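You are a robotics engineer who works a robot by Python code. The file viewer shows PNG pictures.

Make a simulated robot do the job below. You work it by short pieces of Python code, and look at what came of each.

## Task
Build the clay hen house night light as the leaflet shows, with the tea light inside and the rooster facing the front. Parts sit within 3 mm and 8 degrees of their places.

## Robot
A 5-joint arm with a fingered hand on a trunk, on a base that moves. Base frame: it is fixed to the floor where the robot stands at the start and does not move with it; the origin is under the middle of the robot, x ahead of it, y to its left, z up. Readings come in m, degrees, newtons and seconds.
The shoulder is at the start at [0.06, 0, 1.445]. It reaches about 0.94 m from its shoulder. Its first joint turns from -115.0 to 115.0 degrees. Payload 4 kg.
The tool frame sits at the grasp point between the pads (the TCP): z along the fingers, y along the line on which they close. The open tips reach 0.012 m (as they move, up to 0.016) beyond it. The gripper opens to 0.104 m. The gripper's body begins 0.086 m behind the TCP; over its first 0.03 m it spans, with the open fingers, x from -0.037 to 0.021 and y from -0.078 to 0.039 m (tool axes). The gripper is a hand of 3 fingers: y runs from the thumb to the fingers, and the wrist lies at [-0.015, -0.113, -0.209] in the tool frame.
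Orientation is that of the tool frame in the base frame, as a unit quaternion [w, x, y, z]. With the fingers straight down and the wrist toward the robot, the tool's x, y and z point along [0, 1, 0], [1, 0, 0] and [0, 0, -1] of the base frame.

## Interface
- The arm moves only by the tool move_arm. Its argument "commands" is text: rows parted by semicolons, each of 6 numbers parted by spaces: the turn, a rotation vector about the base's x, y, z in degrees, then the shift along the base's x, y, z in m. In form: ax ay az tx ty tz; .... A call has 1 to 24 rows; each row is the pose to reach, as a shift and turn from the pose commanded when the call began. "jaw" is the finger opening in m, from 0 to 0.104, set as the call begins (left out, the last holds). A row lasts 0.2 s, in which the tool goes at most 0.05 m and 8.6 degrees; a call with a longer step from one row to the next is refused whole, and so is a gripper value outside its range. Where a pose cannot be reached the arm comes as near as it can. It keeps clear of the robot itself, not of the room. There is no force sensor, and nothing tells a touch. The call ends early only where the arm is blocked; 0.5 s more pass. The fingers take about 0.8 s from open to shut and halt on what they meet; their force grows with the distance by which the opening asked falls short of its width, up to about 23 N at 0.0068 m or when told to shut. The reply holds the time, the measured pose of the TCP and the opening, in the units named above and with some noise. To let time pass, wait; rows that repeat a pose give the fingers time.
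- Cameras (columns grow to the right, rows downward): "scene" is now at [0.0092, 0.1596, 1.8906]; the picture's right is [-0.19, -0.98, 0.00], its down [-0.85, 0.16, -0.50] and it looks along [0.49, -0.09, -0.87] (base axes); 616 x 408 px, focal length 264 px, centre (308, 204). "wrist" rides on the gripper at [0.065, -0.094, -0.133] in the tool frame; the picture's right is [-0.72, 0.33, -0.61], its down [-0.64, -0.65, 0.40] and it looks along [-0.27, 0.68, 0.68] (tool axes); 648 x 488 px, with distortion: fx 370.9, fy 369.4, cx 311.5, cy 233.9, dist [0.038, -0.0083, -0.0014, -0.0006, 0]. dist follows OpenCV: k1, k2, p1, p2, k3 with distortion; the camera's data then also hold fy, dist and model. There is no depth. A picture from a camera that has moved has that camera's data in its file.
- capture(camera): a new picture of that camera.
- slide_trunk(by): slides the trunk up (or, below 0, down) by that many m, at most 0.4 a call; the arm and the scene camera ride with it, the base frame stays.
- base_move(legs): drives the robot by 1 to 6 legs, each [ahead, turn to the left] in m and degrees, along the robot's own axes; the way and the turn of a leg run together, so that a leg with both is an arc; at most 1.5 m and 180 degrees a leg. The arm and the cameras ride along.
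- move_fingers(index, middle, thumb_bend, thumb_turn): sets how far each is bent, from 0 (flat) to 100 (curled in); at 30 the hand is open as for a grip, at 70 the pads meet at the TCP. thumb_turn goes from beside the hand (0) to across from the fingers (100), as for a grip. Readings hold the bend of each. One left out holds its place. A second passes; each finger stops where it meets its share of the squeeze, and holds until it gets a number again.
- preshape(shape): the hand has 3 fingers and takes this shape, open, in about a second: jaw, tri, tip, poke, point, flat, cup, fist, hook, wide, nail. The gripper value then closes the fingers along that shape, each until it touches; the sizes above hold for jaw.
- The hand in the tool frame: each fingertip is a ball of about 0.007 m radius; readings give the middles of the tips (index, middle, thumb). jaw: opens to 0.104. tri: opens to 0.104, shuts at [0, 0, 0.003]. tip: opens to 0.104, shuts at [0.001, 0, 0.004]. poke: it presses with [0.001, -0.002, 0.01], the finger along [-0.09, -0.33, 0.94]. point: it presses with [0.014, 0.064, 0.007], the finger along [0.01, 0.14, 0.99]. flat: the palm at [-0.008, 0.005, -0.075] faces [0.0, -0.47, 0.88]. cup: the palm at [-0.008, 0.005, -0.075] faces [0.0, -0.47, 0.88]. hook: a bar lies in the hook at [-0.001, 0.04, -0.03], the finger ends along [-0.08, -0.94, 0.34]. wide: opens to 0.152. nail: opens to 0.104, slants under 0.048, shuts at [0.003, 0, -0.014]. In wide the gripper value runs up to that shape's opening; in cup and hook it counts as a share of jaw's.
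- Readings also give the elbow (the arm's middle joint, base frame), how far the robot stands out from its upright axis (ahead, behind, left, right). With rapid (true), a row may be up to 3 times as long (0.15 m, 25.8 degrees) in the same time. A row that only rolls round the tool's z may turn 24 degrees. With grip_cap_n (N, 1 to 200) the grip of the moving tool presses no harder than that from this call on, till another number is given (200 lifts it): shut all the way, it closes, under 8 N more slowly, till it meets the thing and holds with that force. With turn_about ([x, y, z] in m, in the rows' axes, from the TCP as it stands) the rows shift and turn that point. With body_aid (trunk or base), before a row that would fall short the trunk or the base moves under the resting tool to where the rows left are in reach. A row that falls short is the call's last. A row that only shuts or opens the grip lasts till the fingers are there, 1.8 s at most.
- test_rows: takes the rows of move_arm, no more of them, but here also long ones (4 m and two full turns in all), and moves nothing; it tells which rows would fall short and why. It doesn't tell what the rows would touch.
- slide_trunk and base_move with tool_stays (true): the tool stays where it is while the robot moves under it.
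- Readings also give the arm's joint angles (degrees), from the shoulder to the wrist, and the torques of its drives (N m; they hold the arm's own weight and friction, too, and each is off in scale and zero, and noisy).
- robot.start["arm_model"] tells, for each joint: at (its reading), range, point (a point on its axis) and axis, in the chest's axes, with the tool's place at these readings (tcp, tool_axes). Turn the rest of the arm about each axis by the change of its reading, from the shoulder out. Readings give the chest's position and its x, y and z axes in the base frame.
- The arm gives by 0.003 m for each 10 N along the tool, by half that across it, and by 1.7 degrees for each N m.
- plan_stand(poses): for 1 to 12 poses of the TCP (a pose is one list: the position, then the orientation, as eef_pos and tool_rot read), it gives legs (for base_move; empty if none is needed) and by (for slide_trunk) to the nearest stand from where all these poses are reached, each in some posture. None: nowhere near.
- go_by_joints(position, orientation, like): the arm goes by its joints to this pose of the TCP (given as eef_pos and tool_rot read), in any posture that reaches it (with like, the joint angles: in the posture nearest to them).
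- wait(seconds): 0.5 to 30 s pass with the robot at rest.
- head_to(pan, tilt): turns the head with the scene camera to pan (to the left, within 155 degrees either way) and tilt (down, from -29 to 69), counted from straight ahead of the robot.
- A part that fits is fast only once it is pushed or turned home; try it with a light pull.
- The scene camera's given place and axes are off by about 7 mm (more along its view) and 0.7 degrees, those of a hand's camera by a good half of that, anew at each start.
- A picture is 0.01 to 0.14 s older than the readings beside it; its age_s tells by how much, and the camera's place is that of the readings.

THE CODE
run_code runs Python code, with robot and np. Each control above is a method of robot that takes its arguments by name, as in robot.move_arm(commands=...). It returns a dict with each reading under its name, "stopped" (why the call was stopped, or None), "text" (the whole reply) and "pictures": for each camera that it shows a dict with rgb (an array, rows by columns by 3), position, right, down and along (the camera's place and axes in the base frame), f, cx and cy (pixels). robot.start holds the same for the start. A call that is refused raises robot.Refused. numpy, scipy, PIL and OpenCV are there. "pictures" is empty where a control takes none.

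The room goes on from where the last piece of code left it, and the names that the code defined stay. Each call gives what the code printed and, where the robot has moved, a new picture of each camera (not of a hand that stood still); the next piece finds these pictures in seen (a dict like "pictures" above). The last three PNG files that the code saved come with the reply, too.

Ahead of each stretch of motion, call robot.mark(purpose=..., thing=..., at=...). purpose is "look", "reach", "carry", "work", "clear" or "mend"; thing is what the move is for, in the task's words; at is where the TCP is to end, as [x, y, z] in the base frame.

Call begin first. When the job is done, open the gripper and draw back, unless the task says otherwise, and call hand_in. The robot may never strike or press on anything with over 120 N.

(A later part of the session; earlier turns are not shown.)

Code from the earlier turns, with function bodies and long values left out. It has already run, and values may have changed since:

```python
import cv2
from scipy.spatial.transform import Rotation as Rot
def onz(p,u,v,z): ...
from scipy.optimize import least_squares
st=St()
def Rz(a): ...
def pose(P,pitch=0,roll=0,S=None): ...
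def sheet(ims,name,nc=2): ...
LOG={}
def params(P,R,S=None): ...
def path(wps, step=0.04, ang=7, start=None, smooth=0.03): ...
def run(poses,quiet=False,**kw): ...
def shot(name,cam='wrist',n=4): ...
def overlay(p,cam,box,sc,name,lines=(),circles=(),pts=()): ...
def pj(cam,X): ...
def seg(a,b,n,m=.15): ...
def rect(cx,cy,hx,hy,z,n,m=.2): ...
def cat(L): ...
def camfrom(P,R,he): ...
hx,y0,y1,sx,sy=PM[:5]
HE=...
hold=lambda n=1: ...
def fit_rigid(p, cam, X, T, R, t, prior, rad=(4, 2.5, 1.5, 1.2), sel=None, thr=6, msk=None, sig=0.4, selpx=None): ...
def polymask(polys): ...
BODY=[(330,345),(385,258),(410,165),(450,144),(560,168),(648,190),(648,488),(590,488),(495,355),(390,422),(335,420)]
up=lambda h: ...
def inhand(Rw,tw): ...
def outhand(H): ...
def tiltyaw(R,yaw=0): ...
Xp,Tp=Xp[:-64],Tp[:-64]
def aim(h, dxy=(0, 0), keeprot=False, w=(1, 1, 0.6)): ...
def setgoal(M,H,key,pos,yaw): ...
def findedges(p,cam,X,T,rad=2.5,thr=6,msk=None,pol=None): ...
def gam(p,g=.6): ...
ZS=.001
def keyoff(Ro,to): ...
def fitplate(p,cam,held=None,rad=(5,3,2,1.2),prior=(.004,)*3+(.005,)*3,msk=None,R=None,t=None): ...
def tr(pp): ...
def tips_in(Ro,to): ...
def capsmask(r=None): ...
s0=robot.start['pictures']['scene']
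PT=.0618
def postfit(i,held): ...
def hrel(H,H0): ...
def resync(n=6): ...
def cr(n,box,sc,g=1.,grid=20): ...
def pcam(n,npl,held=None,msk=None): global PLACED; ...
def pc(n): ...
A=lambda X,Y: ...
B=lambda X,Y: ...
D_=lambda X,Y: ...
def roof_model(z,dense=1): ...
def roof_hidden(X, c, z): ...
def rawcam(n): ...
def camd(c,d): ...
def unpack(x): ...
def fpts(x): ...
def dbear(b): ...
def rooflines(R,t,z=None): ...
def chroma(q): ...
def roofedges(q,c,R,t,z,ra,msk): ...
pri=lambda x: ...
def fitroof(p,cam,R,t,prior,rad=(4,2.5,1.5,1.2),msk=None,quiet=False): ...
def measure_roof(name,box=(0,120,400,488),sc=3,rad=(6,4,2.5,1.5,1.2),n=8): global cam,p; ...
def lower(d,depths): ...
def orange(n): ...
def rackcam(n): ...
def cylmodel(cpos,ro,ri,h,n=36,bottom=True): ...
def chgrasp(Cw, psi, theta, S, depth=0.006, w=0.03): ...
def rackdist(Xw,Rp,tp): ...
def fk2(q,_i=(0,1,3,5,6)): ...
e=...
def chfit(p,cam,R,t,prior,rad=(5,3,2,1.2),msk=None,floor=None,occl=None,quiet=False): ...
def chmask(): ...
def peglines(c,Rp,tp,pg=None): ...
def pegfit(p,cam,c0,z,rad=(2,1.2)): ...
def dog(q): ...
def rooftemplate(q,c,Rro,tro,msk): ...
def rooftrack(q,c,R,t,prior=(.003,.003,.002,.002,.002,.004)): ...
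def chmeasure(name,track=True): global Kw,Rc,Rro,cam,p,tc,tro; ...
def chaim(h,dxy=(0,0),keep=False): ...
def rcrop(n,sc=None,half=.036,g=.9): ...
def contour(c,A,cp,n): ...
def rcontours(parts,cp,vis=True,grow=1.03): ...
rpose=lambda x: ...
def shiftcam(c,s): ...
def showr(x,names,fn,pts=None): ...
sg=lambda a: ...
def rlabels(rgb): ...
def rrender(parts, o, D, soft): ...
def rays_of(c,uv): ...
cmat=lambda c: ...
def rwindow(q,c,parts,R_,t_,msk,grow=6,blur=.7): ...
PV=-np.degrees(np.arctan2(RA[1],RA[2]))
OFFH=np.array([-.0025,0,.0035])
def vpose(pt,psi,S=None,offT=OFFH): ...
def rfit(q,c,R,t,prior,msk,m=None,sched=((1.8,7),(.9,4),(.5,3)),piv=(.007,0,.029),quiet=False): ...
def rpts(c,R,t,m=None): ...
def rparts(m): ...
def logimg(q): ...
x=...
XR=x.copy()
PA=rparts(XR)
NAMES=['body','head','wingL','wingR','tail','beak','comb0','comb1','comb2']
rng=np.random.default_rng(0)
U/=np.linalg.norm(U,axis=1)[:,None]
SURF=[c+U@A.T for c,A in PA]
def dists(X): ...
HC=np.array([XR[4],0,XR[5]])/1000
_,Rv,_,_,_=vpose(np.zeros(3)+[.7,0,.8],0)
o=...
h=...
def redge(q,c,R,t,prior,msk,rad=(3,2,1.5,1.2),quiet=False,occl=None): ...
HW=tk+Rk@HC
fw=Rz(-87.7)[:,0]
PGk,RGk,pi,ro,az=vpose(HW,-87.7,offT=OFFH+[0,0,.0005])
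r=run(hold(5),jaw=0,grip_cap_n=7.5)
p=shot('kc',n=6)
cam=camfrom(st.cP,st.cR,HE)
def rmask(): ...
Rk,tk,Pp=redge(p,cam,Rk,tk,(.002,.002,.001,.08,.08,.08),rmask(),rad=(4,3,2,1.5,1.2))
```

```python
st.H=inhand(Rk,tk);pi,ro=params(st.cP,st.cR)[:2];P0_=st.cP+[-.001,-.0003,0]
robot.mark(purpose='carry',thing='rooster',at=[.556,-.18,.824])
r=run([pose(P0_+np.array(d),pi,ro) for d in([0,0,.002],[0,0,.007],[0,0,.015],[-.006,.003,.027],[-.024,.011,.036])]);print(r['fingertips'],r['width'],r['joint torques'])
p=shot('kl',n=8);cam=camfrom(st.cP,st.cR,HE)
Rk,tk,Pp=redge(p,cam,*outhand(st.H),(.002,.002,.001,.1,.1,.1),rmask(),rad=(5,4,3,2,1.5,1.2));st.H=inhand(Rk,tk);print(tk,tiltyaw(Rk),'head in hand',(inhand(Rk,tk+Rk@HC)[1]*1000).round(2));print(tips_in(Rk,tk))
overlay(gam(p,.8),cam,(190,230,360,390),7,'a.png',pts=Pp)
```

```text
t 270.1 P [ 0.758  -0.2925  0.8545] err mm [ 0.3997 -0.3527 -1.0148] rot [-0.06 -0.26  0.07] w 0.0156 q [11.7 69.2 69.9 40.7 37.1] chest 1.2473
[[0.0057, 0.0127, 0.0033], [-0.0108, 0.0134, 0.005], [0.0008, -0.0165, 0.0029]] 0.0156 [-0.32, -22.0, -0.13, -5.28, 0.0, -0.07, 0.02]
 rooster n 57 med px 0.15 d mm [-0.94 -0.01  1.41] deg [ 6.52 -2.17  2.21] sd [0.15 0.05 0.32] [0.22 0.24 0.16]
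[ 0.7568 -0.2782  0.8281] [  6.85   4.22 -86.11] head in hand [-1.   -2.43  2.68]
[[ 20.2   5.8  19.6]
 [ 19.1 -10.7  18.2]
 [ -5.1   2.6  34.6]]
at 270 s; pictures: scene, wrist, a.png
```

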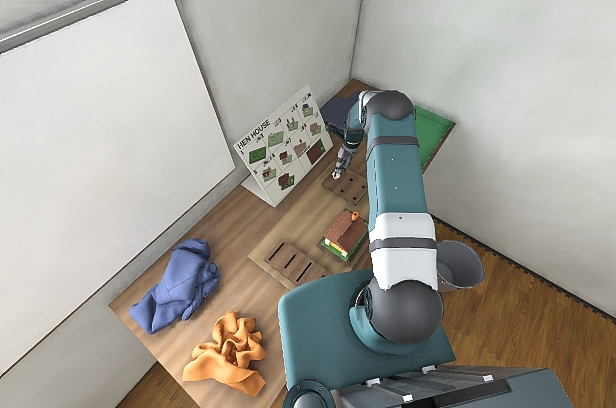

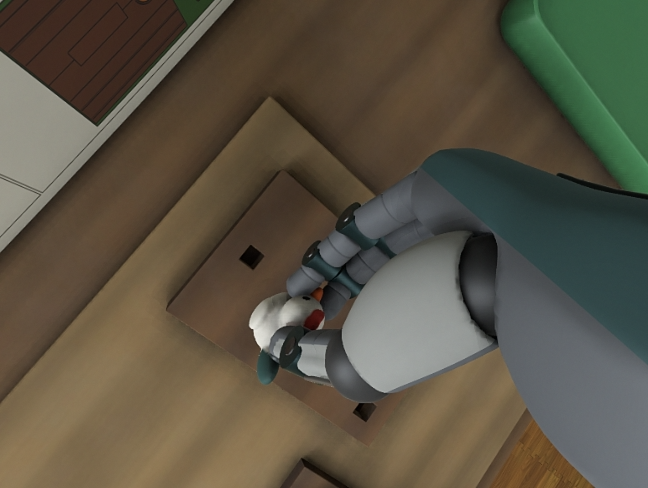

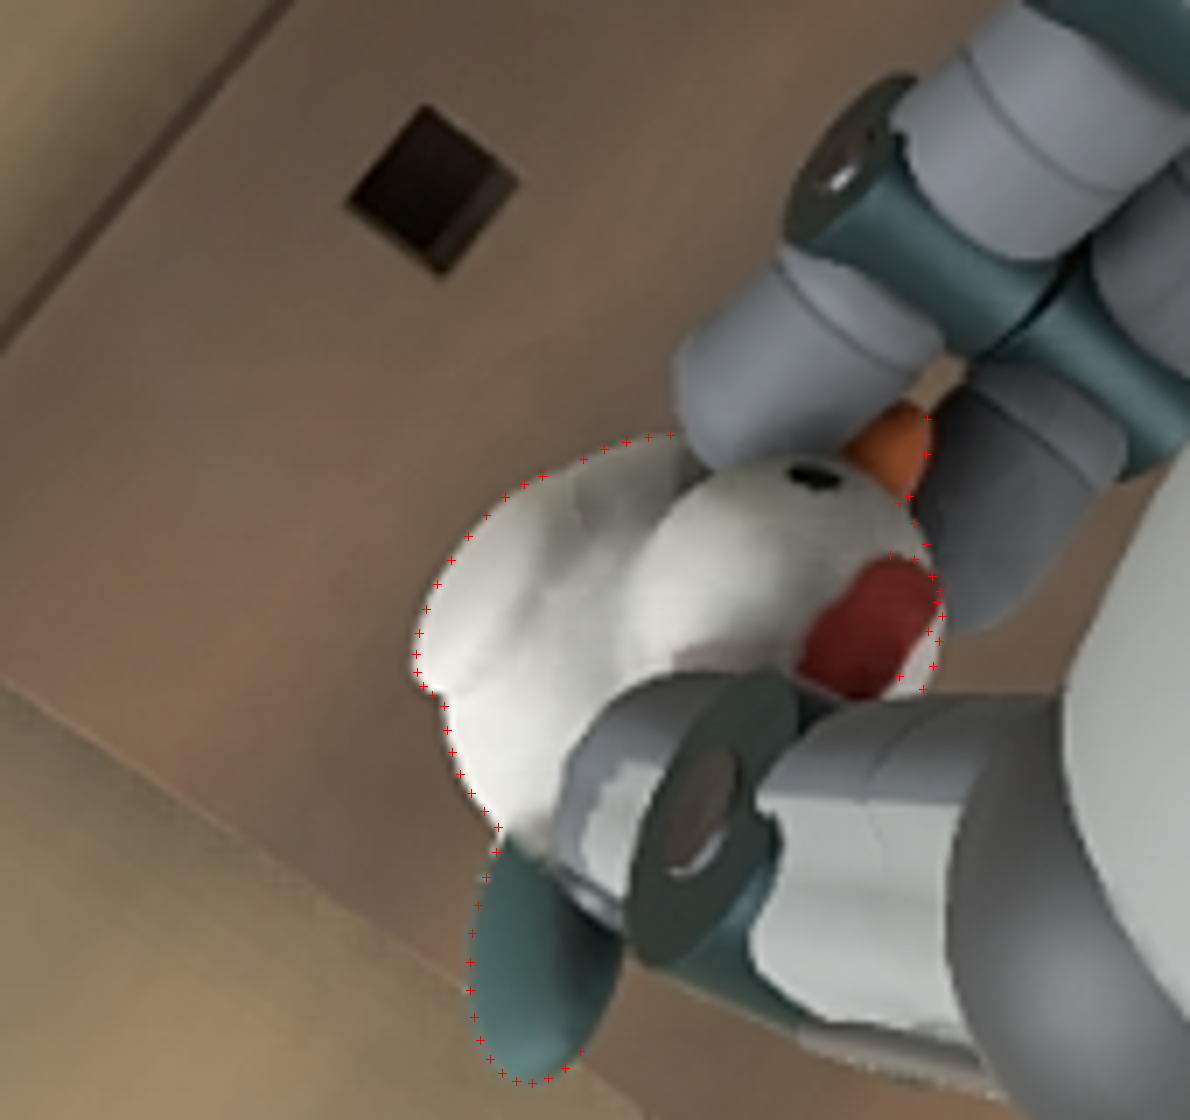

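```python
def rackmodel(v):
    xb,yl,yr,sx,sy,hs=v[:6]
    S=[seg((xb,yl,0),(xb,yr,0),24,.05),seg((xb,yl,0),(xb-.05,yl,0),14,.08),seg((xb,yr,0),(xb-.02,yr,0),8,.1),rect(sx,sy,hs,hs,0,6,.15)]
    return S
res={}
for n,zt,cs_ in(('kh',.7885,((301.5,213),(189.5,343))),('kg',.7888,((315.5,211),(184.5,370))),('kl',.7884,((283.5,171.5),(168,308)))):
    q=LOG[n];c=camfrom(q['cP'],q['cR'],HE);A,B=[onz(c,*u,zt) for u in cs_];print(n,A.round(4),B.round(4),np.linalg.norm(A-B))
sheet([cr('kg',(170,190,340,400),4,.7),cr('kl',(155,155,325,365),4,.7)],'a.png')
```

```text
kh [ 0.8007 -0.3467  0.7885] [ 0.7978 -0.2409  0.7885] 0.10586173973564415
kg [ 0.8033 -0.3458  0.7888] [ 0.7984 -0.2402  0.7888] 0.10570149041965514
kl [ 0.8006 -0.347   0.7884] [ 0.7974 -0.2402  0.7884] 0.10690803981150115
at 270 s; pictures: a.png
```

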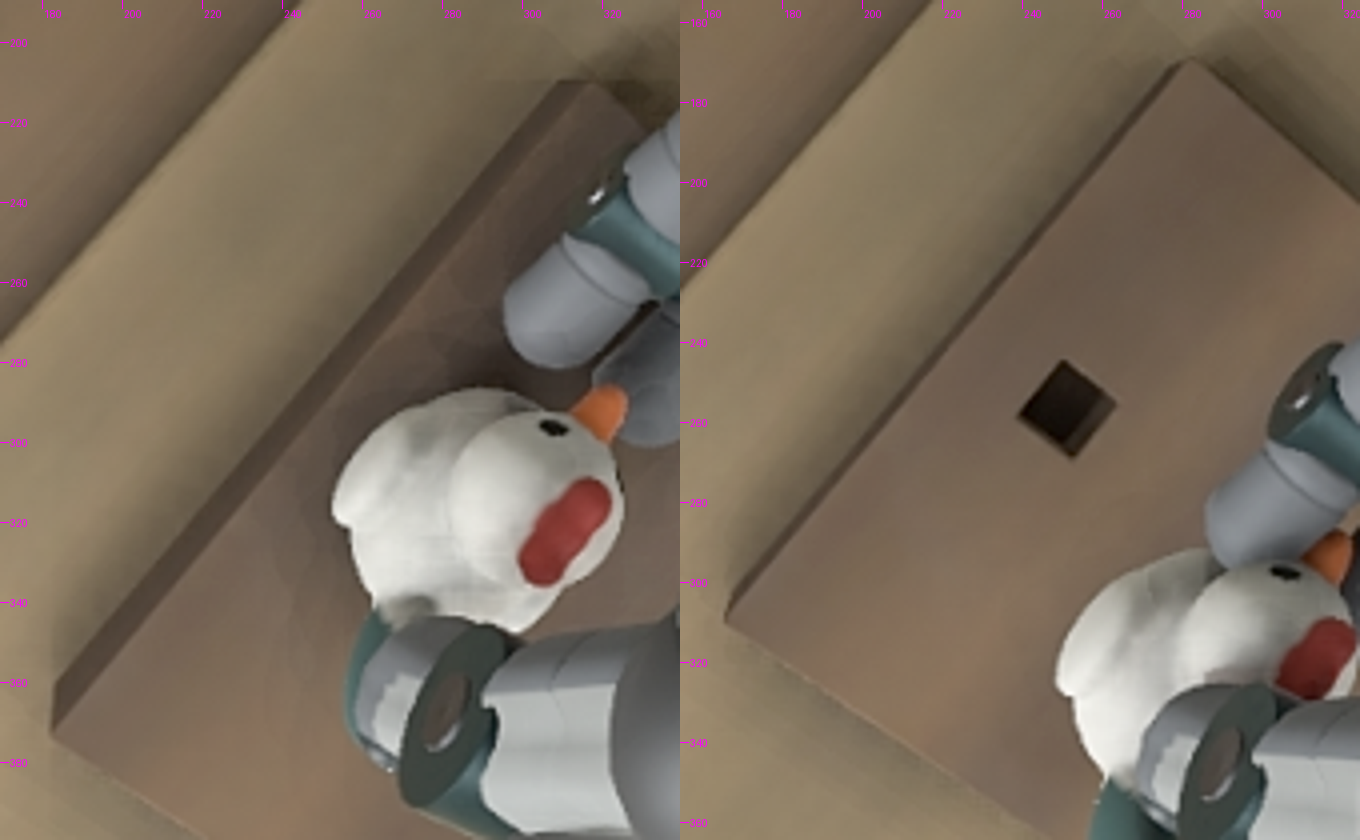

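```python
Rq=Rz(2.2)
def linefit(q,c,a,b,msk,rad=1.5):
    X,T=seg(a,b,24,.05);uv,nn,ok=findedges(q,c,X,T,rad=rad,thr=2.5,msk=msk);Y=np.array([onz(c,*u,X[0,2]) for u in uv[ok]])@Rq
    ax=0 if abs((T[0]@Rq)[1])>.7 else 1
    return np.median(Y[:,ax])*1000,ok.sum(),np.std(Y[:,ax])*1000
for n,zt in(('kh',.7885),('kg',.7888),('kl',.7884)):
    q=LOG[n];c=camfrom(q['cP'],q['cR'],HE);mk_=polymask([BODY]).copy();cv2.circle(mk_,(295,330),58,0,-1);cv2.circle(mk_,(345,235),26,0,-1)
    B=np.array([.7978,-.2405,zt]) if n!='kg' else np.array([.7984,-.2402,zt]);A=B+Rq@[0,-.1062,0]
    o=[linefit(q,c,A,B,mk_),linefit(q,c,B,B+Rq@[-.035,0,0],mk_,2),linefit(q,c,A,A+Rq@[-.014,0,0],mk_,2)]
    print(n,np.round(o,2).ravel())
    if 'rooster' in q: t_=q['rooster'][1]@Rq*1000;print('   rooster origin from back edge %.2f, from left %.2f, from right %.2f'%(t_[0]-o[0][0],t_[1]-o[1][0],t_[1]-o[2][0]))
s0=onz(c,251.3,256.7,zt);h=.0058;cn=[s0+Rq@[a*h,b*h,0] for a,b in((1,1),(1,-1),(-1,-1),(-1,1))]
e=[linefit(q,c,cn[i],cn[(i+1)%4],None)[0] for i in range(4)];print('socket',e[0]-e[2],e[3]-e[1]);sx,sy=(e[0]+e[2])/2,(e[1]+e[3])/2
print('   socket from back edge %.2f, from left %.2f, from right %.2f'%(sx-o[0][0],sy-o[1][0],sy-o[2][0]))
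cr('kl',(232,238,272,276),20,.5,grid=5).save('a.png')
```

```text
kh [ 787.96   24.      0.13 -269.71    1.      0.   -377.73   24.      0.11]
   rooster origin from back edge -20.13, from left -53.47, from right 54.54
Traceback (most recent call last):
  File "code219", line 9, in <module>
    o=[linefit(q,c,A,B,mk_),linefit(q,c,B,B+Rq@[-.035,0,0],mk_,2),linefit(q,c,A,A+Rq@[-.014,0,0],mk_,2)]
                            ~~~~~~~^^^^^^^^^^^^^^^^^^^^^^^^^^^^^^
  File "code219", line 3, in linefit
    X,T=seg(a,b,24,.05);uv,nn,ok=findedges(q,c,X,T,rad=rad,thr=2.5,msk=msk);Y=np.array([onz(c,*u,X[0,2]) for u in uv[ok]])@Rq
                                                                              ~~~~~~~~~~~~~~~~~~~~~~~~~~~~~~~~~~~~~~~~~~~~^~~
ValueError: matmul: Input operand 1 has a mismatch in its core dimension 0, with gufunc signature (n?,k),(k,m?)->(n?,m?) (size 3 is different from 0)
at 270 s; pictures: none, as the robot has not moved
```

```python
def linefit(q,c,a,b,msk,rad=1.5):
    X,T=seg(a,b,24,.05);uv,nn,ok=findedges(q,c,X,T,rad=rad,thr=2.,msk=msk)
    if not ok.any(): return np.nan,0,0
    Y=np.array([onz(c,*u,X[0,2]) for u in uv[ok]])@Rq;ax=0 if abs((T[0]@Rq)[1])>.7 else 1
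    return np.median(Y[:,ax])*1000,ok.sum(),np.std(Y[:,ax])*1000
for n,zt in(('kh',.7885),('kg',.7888),('kl',.7884)):
    q=LOG[n];c=camfrom(q['cP'],q['cR'],HE);mk_=polymask([BODY]).copy();cv2.circle(mk_,(295,330),58,0,-1);cv2.circle(mk_,(345,235),22,0,-1)
    B=np.array([.7978,-.2395,zt]) if n!='kg' else np.array([.7984,-.2392,zt]);A=B+Rq@[0,-.1075,0]
    o=[linefit(q,c,A,B,mk_),linefit(q,c,B,B+Rq@[-.035,0,0],mk_,4),linefit(q,c,A,A+Rq@[-.014,0,0],mk_,3)]
    print(n,np.round(o,2).ravel())
    if 'rooster' in q: t_=q['rooster'][1]@Rq*1000;print('   rooster origin from back edge %.2f, from left %.2f, from right %.2f'%(t_[0]-o[0][0],t_[1]-o[1][0],t_[1]-o[2][0]))
s0=onz(c,251.3,256.7,zt);h=.0058;cn=[s0+Rq@[a*h,b*h,0] for a,b in((1,1),(1,-1),(-1,-1),(-1,1))]
e=[linefit(q,c,cn[i],cn[(i+1)%4],None)[0] for i in range(4)];print('socket',e[0]-e[2],e[3]-e[1]);sx,sy=(e[0]+e[2])/2,(e[1]+e[3])/2
print('   socket from back edge %.2f, from left %.2f, from right %.2f'%(sx-o[0][0],sy-o[1][0],sy-o[2][0]))
cr('kl',(232,238,272,276),20,.5,grid=5).save('a.png')
```

```text
kh [ 787.95   24.      0.13 -268.4    24.      0.25 -377.73   24.      0.11]
   rooster origin from back edge -20.13, from left -54.78, from right 54.55
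kg [ 788.86   24.      0.21 -268.28   24.      0.22 -377.9    15.      0.15]
   rooster origin from back edge -20.23, from left -54.97, from right 54.65
kl [ 788.35   24.      0.06 -268.49   24.      0.25 -378.47   24.      0.14]
socket 11.438463900687452 11.55755827132009
   socket from back edge -20.00, from left -54.98, from right 55.00
at 270 s; pictures: a.png
```

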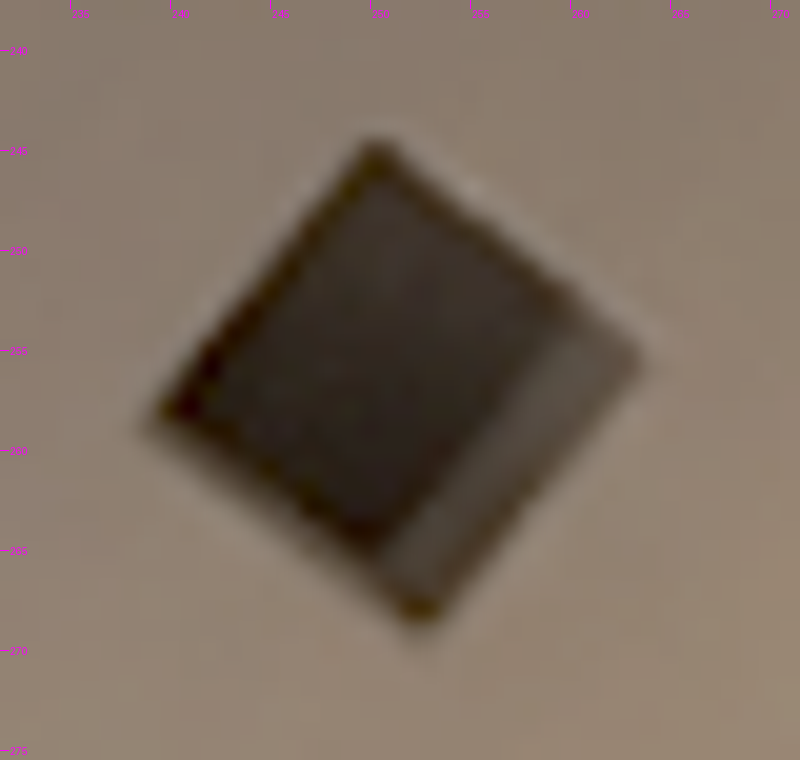

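```python
def roofmask(c,m_,Rp,tp):
    m_=m_.copy();t_=tp+Rp@np.array([.0005,-.0005,ZS+PT-.001])
    X=np.array([[x,y,z] for x in(-.054,.054) for y in(-.064,.064) for z in(0,.006)]+[[0,y,.036] for y in(-.064,.064)]+[[x,y,.047] for x in(-.007,.007) for y in(-.019,.034)]+[[x,-.044+y,.064] for x in(-.01,.01) for y in(-.01,.01)])@Rp.T+t_
    X=X[(X-c['position'])@c['along']>.02]
    hull=cv2.convexHull(pj(c,X).clip(-3000,3000).round().astype(np.int32));cv2.fillPoly(m_,[hull],0);cv2.polylines(m_,[hull],True,0,5);return m_
q=LOG['k0'];c=camfrom(q['cP'],q['cR'],HE);mk_=polymask([BODY]).copy();cv2.fillPoly(mk_,[np.array([(256,345),(340,338),(400,420),(270,410)])],0)
R1,t1,P1=fitplate(q,c,None,msk=roofmask(c,mk_,st.Rp0,st.tp0),R=st.Rp0,t=st.tp0+[.002,0,0]);print(t1,tiltyaw(R1))
so=np.array([[-.02+a*.0058,-.085+b*.0058,ZS] for a,b in((1,1),(1,-1),(-1,-1),(-1,1),(1,1))])
overlay(q,c,(200,260,340,380),8,'a.png',pts=P1,lines=[so@R1.T+t1])
st.Rp,st.tp=st.Rp0.copy(),st.tp0.copy()
setgoal(None,st.H,[0,0,-.008],[-.02,-.085,ZS+.0006],180)
st.x0=np.array([PV,113.]);Pt,pi,ro=aim(.022,(0,-.006))
print(Xp[:96:12])
```

```text
 fit n 87 med px 0.09 d mm [-0.12  0.09 -0.14] deg [ 0.01 -0.01 -0.07] sd [0.13 0.1  0.46] [0.15 0.16 0.07]
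  plate moved [-0.26  1.98  1.23] [0.06 0.12 0.01]
[ 0.5832 -0.0895  0.7922] [0.06 0.12 2.26]
 aim [ 0.5513 -0.1857  0.8424] -41.56 116.14 left [ 2.4  -5.16 -1.39]
[[ 0.055   0.0562  0.    ]
 [ 0.055  -0.0254  0.    ]
 [ 0.0506 -0.107   0.    ]
 [-0.0022 -0.107   0.    ]
 [-0.055  -0.1002  0.    ]
 [-0.055  -0.0186  0.    ]
 [-0.0506  0.063   0.    ]
 [ 0.0022  0.063   0.    ]]
at 270 s; pictures: a.png
```

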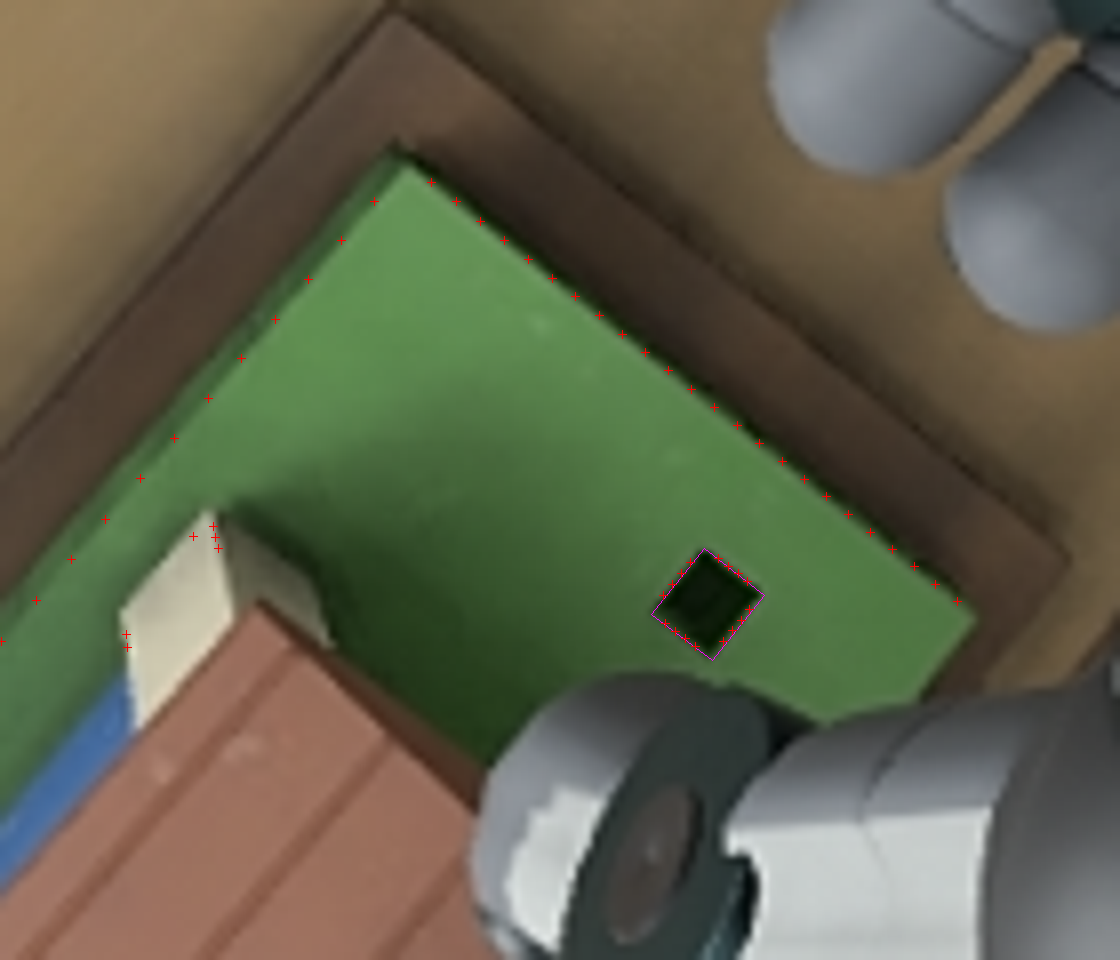

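```python
Pt,pi,ro=aim(.018,(0,-.006))
pp=path([(np.array([.665,-.255,.862]),-39,76),(np.array([.58,-.215,.857]),pi,ro-5),(Pt,pi,ro)],step=.035,ang=7.5,smooth=.04);print(len(pp),tr(pp))
r=run(pp);print(r['fingertips'],r['width'],r['joint torques'])
def rmeasure(name,box=(170,230,370,420),sc=6,n=6):
    global p,cam,Rk,tk
    p=shot(name,n=n);cam=camfrom(st.cP,st.cR,HE)
    Rk,tk,Pp=redge(p,cam,*outhand(st.H),(.002,.002,.001,.1,.1,.1),rmask(),rad=(4,3,2,1.5,1.2));st.H=inhand(Rk,tk)
    m_=roofmask(cam,capsmask(),st.Rp,st.tp);X=rcontours(PA,Rk.T@(cam['position']-tk),False)@Rk.T+tk;hull=cv2.convexHull(pj(cam,X).round().astype(np.int32));cv2.fillPoly(m_,[hull],0);cv2.polylines(m_,[hull],True,0,5)
    st.Rp,st.tp,P1=fitplate(p,cam,None,msk=m_)
    print(name,'plate',st.tp,tiltyaw(st.Rp),'head in hand',(inhand(Rk,tk+Rk@HC)[1]*1000).round(2));k=keyoff(Rk,tk);print(' base off',((st.Rp.T@(tk-st.tp)-[-.02,-.085,ZS+.0006])*1000).round(2),'tips',tips_in(Rk,tk).ravel())
    pg=np.array([[a*.005,b*.005,-.008] for a,b in((1,1),(1,-1),(-1,-1),(-1,1),(1,1))])
    overlay(gam(p,.8),cam,box,sc,'a.png',pts=np.vstack([Pp,P1]),lines=[so@st.Rp.T+st.tp,pg@Rk.T+tk]);return k
k=rmeasure('ka')
```

```text
aim [ 0.5513 -0.1857  0.8384] -41.56 116.14 left [ 2.4  -5.16 -1.39]
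14 every row is in reach
t 273.4 P [ 0.5511 -0.1867  0.8387] err mm [-0.1587 -0.9831  0.3241] rot [-0.01  0.03 -0.17] w 0.0145 q [ 25.5  52.2 123.2   9.2 116. ] chest 1.2473
[[0.0057, 0.0127, 0.0033], [-0.0108, 0.0134, 0.005], [0.0008, -0.0165, 0.0029]] 0.0145 [-1.11, -16.8, -0.04, -1.29, 0.05, 0.08, 0.09]
 rooster n 55 med px 0.15 d mm [-0.2  -0.19 -0.23] deg [-0.6   0.07 -0.85] sd [0.05 0.18 0.32] [0.27 0.22 0.18]
 fit n 61 med px 0.26 d mm [ 0.15  0.24 -0.14] deg [-0.08  0.1  -0.08] sd [0.12 0.13 0.31] [0.14 0.13 0.09]
  plate moved [2.59 0.56 1.86] [-0.07  0.3  -0.3 ]
ka plate [ 0.5841 -0.0909  0.7929] [-0.07  0.31  1.95] head in hand [-0.78 -2.15  2.75]
key off mm [-2.42 -7.29 15.66] turn [ 1.64 -5.49 -1.91]
 base off [-3.19 -7.5  15.62] tips [ 19.9   5.7  19.7  19.  -10.8  18.6  -5.4   2.3  34.8]
at 273 s; pictures: scene, wrist, a.png
```

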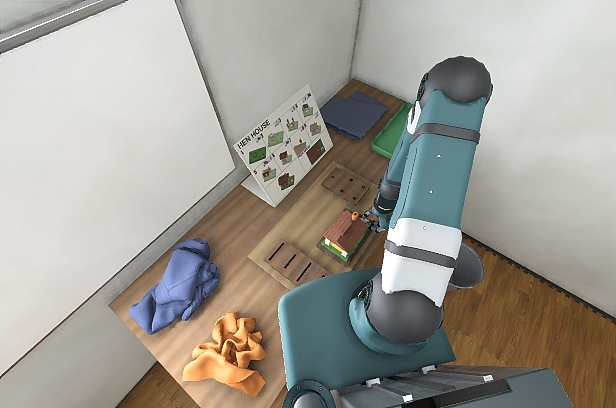

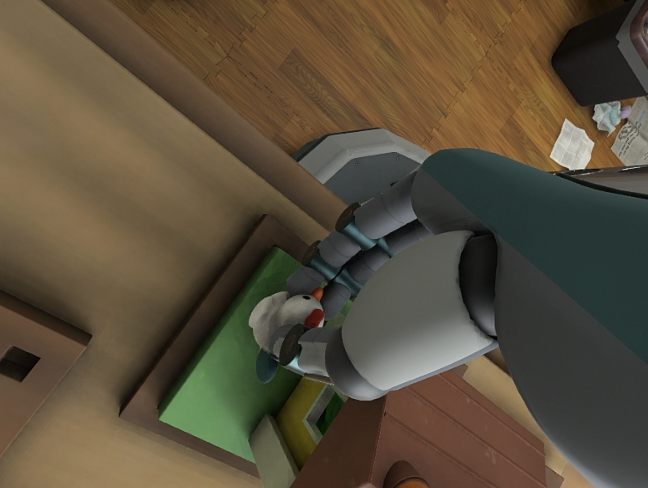

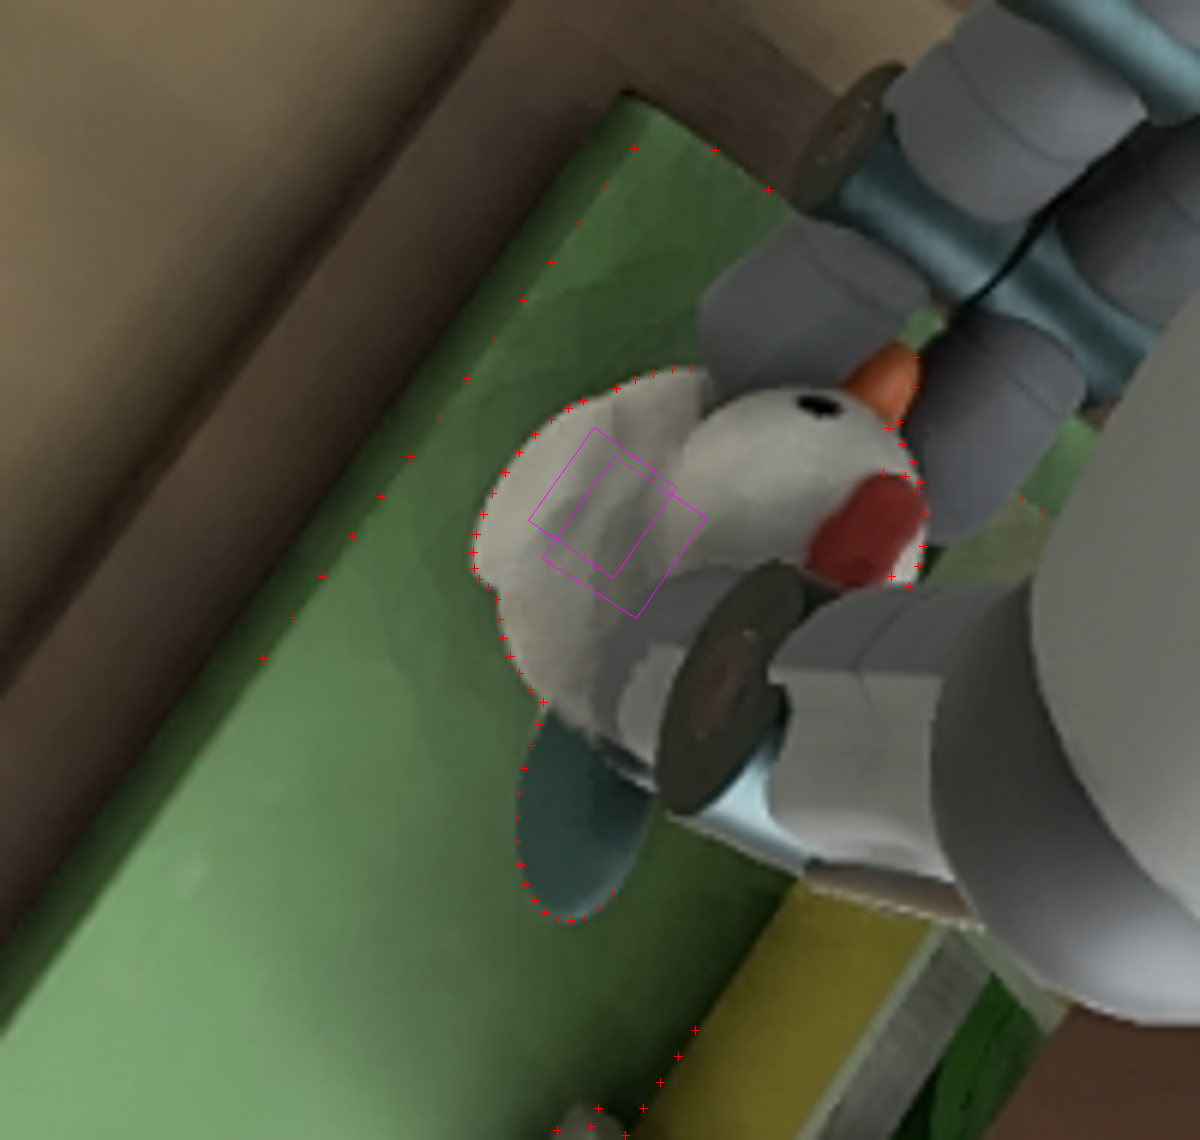

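```python
def platelines(Rp,tp):
    o=[np.array([[.055,-.03,0],[.055,-.107,0],[-.055,-.107,0],[-.055,-.03,0]])]
    return [np.vstack([np.linspace(a,b,12) for a,b in zip(l[:-1],l[1:])])@Rp.T+tp for l in o]
m_=roofmask(cam,capsmask(),st.Rp,st.tp)
R1,t1,P1=fitplate(p,cam,None,msk=m_)
overlay(gam(p,.6),cam,(110,205,370,488),5,'a.png',pts=P1)
cr('ka',(110,205,370,488),5,.6).save('b.png')
print(len(Xp),np.unique(Xp[:,2].round(4)))
```

```text
fit n 63 med px 0.21 d mm [ 0.3   0.42 -0.21] deg [-0.08  0.1  -0.17] sd [0.12 0.13 0.3 ] [0.14 0.13 0.09]
  plate moved [-0.03 -0.03  0.05] [ 0.05 -0.02  0.02]
176 [0.]
at 273 s; pictures: a.png, b.png
```

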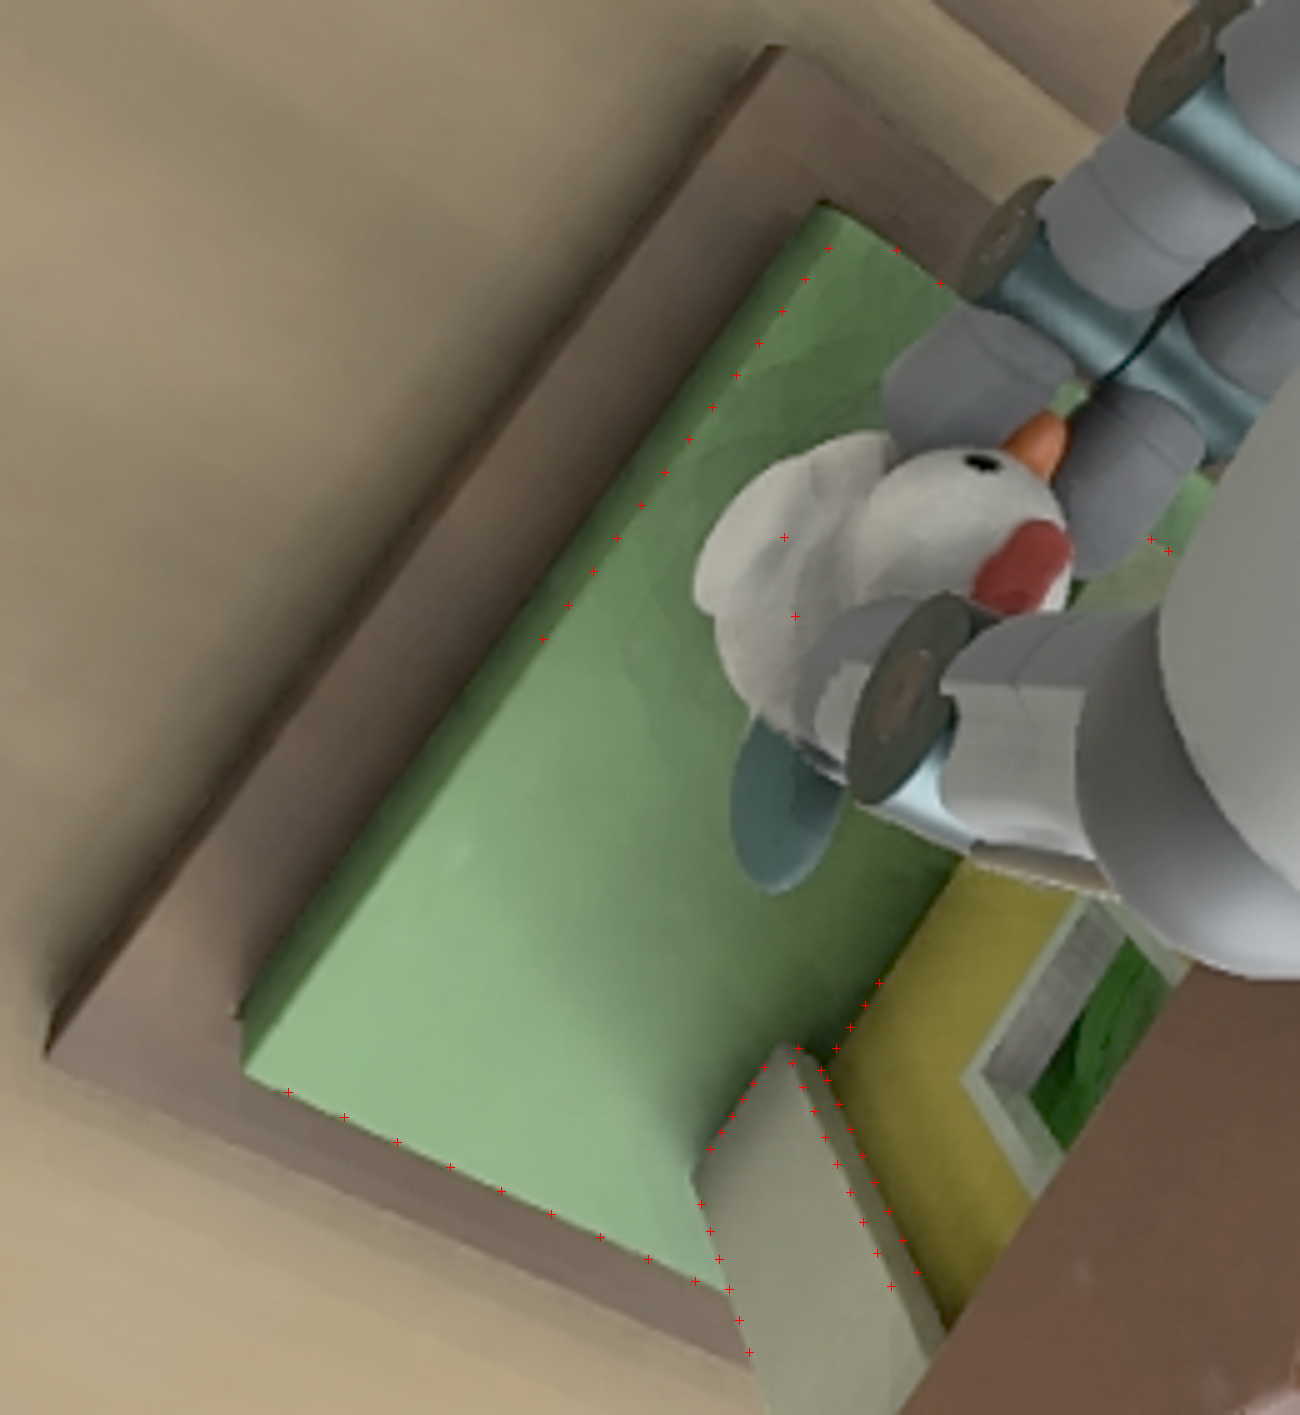

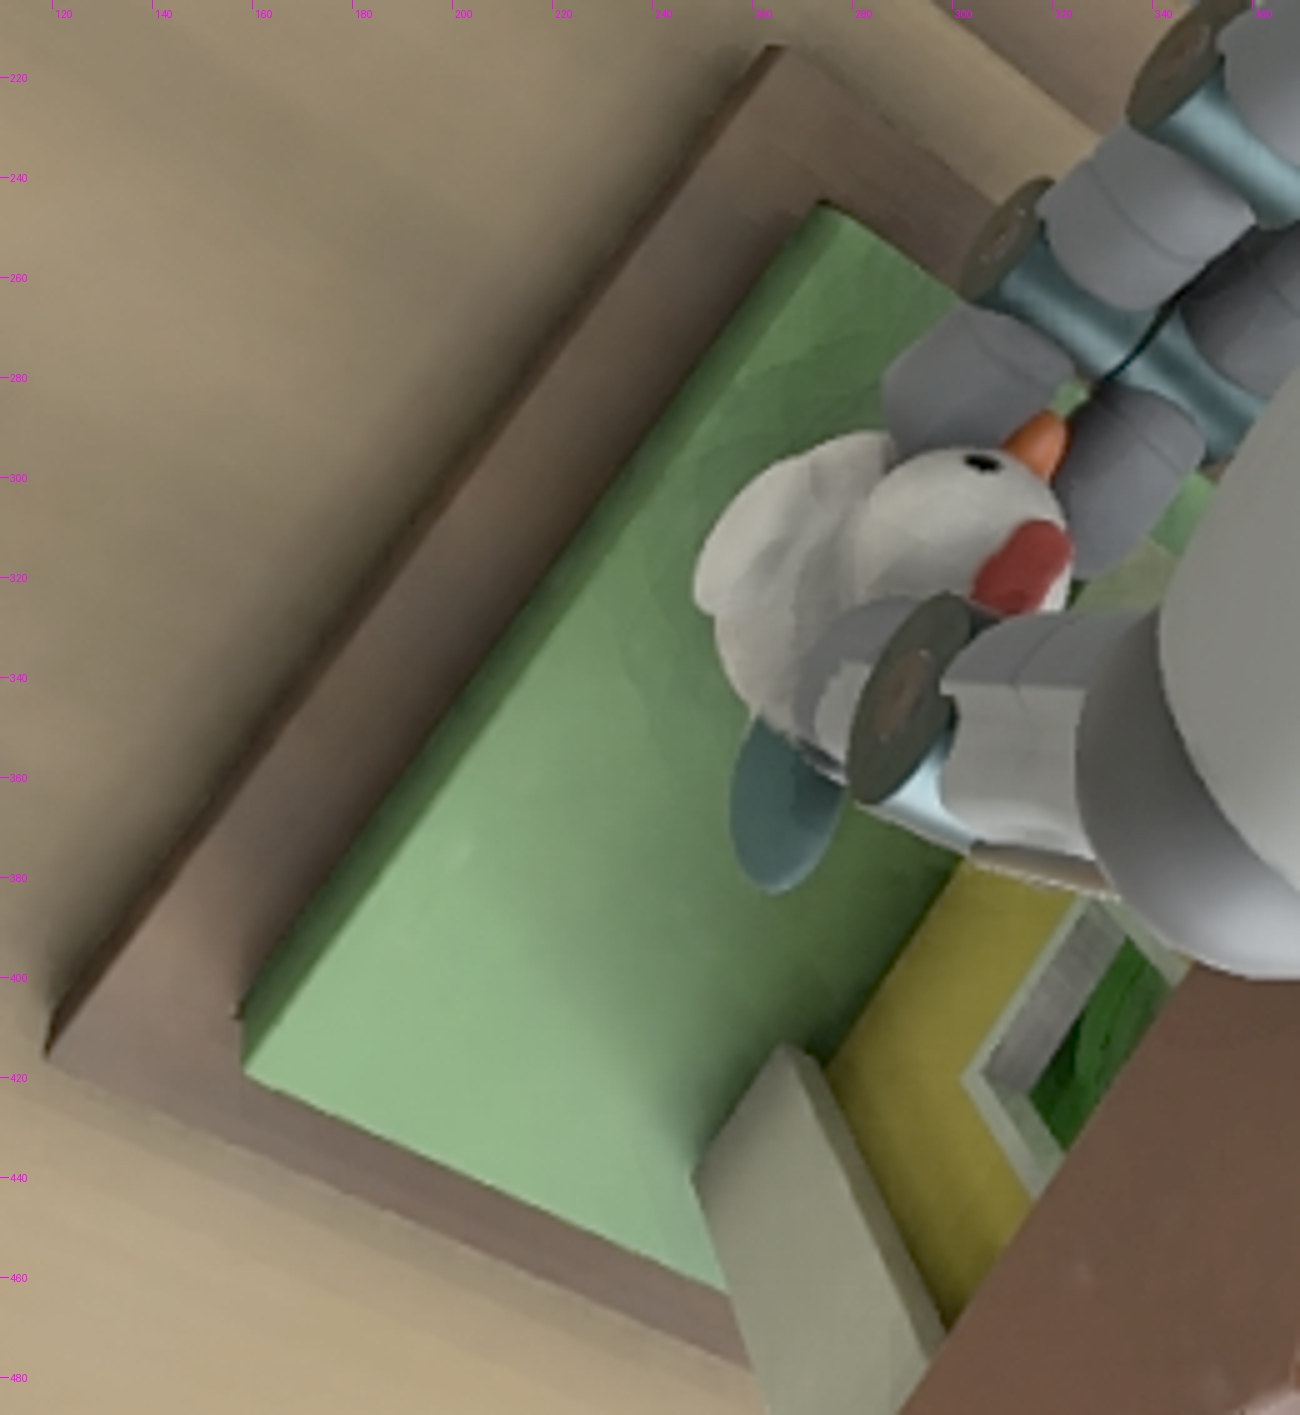

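```python
XE,TE=cat([seg((.055,-.107,0),(.055,-.055,0),30,.04),seg((.055,-.107,0),(-.055,-.107,0),60,.02),seg((-.055,-.107,0),(-.055,-.06,0),40,.04)])
def fitplate3(p,cam,msk,R,t,rad=(2.5,1.5,1.2)):
    R1,t1,P1=fit_rigid(logimg(p),cam,XE,TE,R,t,(.003,.003,.002,.002,.002,.01),rad=rad,thr=2.5,msk=msk);return R1,t1,P1
def handmask():
    m_=capsmask();X=rcontours(PA,Rk.T@(cam['position']-tk),False)@Rk.T+tk;hull=cv2.convexHull(pj(cam,X).round().astype(np.int32));cv2.fillPoly(m_,[hull],0);cv2.polylines(m_,[hull],True,0,5);return m_
st.Rp,st.tp,P1=fitplate3(p,cam,handmask(),Rz(2.1),st.tp);print(st.tp,tiltyaw(st.Rp));keyoff(Rk,tk)
overlay(gam(p,.6),cam,(140,230,320,470),6,'a.png',pts=P1[::2])
```

```text
fit n 103 med px 0.07 d mm [-1.1   0.18  0.45] deg [ 0.03 -0.03  0.44] sd [0.11 0.07 0.24] [0.11 0.11 0.06]
[ 0.583  -0.0908  0.7933] [ 0.03 -0.03  2.54]
key off mm [-2.23 -7.26 15.5 ] turn [ 1.52 -5.16 -2.5 ]
at 273 s; pictures: a.png
```

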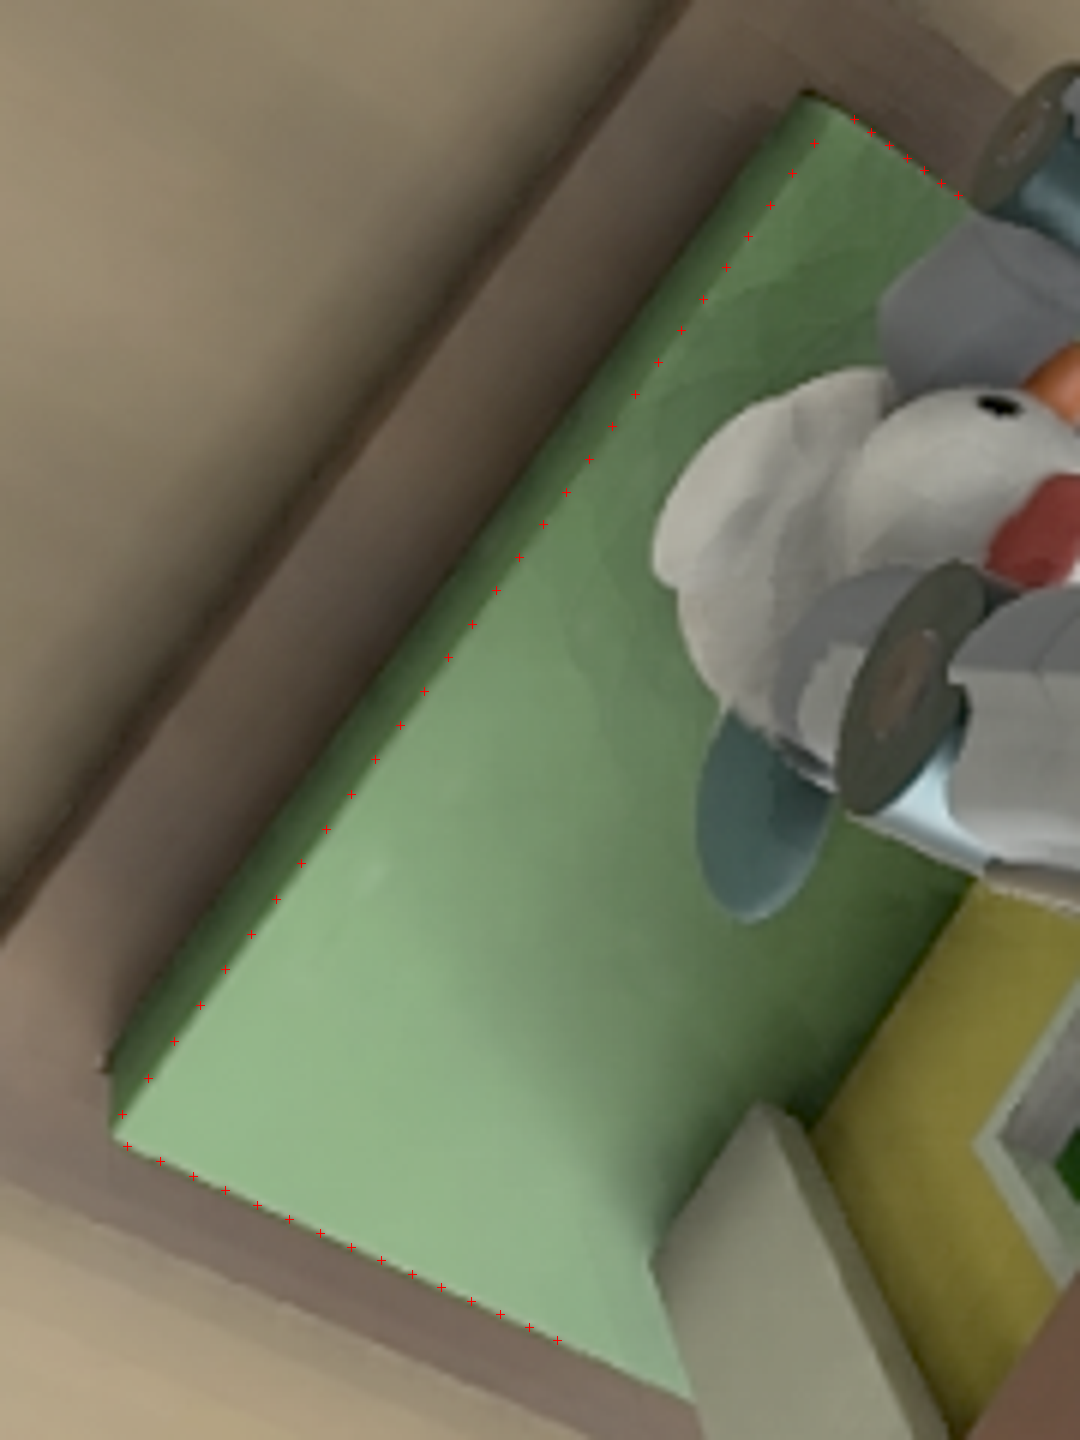

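```python
Pt,pi,ro=aim(.0108,w=(1,1,1.5));_,Rt=pose(Pt-up(.0108),pi,ro)
for nm,t in(('thumb IP',[-.0125,-.034,-.0205]),('thumb MCP',[-.02,-.047,-.05]),('thenar',[-.028,-.045,-.08]),('body',[-.037,-.078,-.086]),('body2',[-.037,-.03,-.086]),('mid tip',[-.019,.013,.004]),('mid knuckle',[-.023,.037,-.028]),('mid base',[-.028,.04,-.07])):
    print(nm,((st.Rp.T@(Pt-up(.0108)+Rt@t-st.tp))*1000).round())
print(Pt-st.cP)
pp=[pose(st.cP+(Pt-st.cP)*[f_,f_,g_],pi,ro) for f_,g_ in((.5,.3),(.9,.7),(1,1))]
r=run(pp);print(r['fingertips'],r['joint torques'])
def rmeasure(name,box=(200,240,360,400),sc=7,n=6):
    global p,cam,Rk,tk
    p=shot(name,n=n);cam=camfrom(st.cP,st.cR,HE)
    Rk,tk,Pp=redge(p,cam,*outhand(st.H),(.002,.002,.001,.1,.1,.1),rmask(),rad=(4,3,2,1.5,1.2));st.H=inhand(Rk,tk)
    st.Rp,st.tp,P1=fitplate3(p,cam,handmask(),st.Rp,st.tp,rad=(4,2.5,1.5,1.2))
    print(name,'plate',st.tp,tiltyaw(st.Rp),'head in hand',(inhand(Rk,tk+Rk@HC)[1]*1000).round(2));k=keyoff(Rk,tk);print(' base off',((st.Rp.T@(tk-st.tp)-[-.02,-.085,ZS+.0006])*1000).round(2),'tips',tips_in(Rk,tk).ravel())
    pg=np.array([[a*.005,b*.005,-.008] for a,b in((1,1),(1,-1),(-1,-1),(-1,1),(1,1))])
    overlay(gam(p,.7),cam,box,sc,'a.png',pts=np.vstack([Pp,P1[::2]]),lines=[so@st.Rp.T+st.tp,pg@Rk.T+tk]);return k
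k=rmeasure('kb')
```

```text
aim [ 0.5533 -0.1792  0.8337] -42.01 114.45 left [ 2.32 -4.98 -0.24]
thumb IP [-17. -78.  67.]
thumb MCP [-23. -73.  99.]
thenar [-42. -66. 123.]
body [-18. -60. 147.]
body2 [-57. -56. 120.]
mid tip [-41. -67.  20.]
mid knuckle [-79. -63.  33.]
mid base [-106.  -59.   66.]
[ 0.002   0.0065 -0.0047]
t 274.3 P [ 0.5529 -0.1805  0.8315] err mm [-0.3983 -1.3016 -2.1807] rot [-0.2  -0.01 -0.41] w 0.0145 q [ 24.9  53.1 123.2   8.6 114.6] chest 1.2473
[[0.0066, 0.0148, 0.0045], [-0.0113, 0.0132, 0.0042], [-0.0003, -0.0149, 0.0019]] [-0.4, -16.34, -0.06, -1.41, 0.02, -0.03, 0.15]
 rooster n 55 med px 0.17 d mm [-0.47 -0.01 -0.65] deg [-1.12 -2.93 -0.94] sd [0.05 0.17 0.31] [0.27 0.22 0.18]
 fit n 104 med px 0.07 d mm [-0.78  0.92  0.5 ] deg [ 0.04 -0.03  0.14] sd [0.1  0.06 0.23] [0.11 0.11 0.06]
kb plate [ 0.5822 -0.0898  0.7938] [ 0.07 -0.06  2.67] head in hand [-0.73 -1.39  3.01]
key off mm [ 1.84 -1.83 10.26] turn [ 0.77 -7.94 -1.2 ]
 base off [ 0.73 -1.92 10.18] tips [ 21.    6.4  18.8  19.2 -11.3  20.8  -4.5   1.1  34.9]
at 274 s; pictures: scene, wrist, a.png
```

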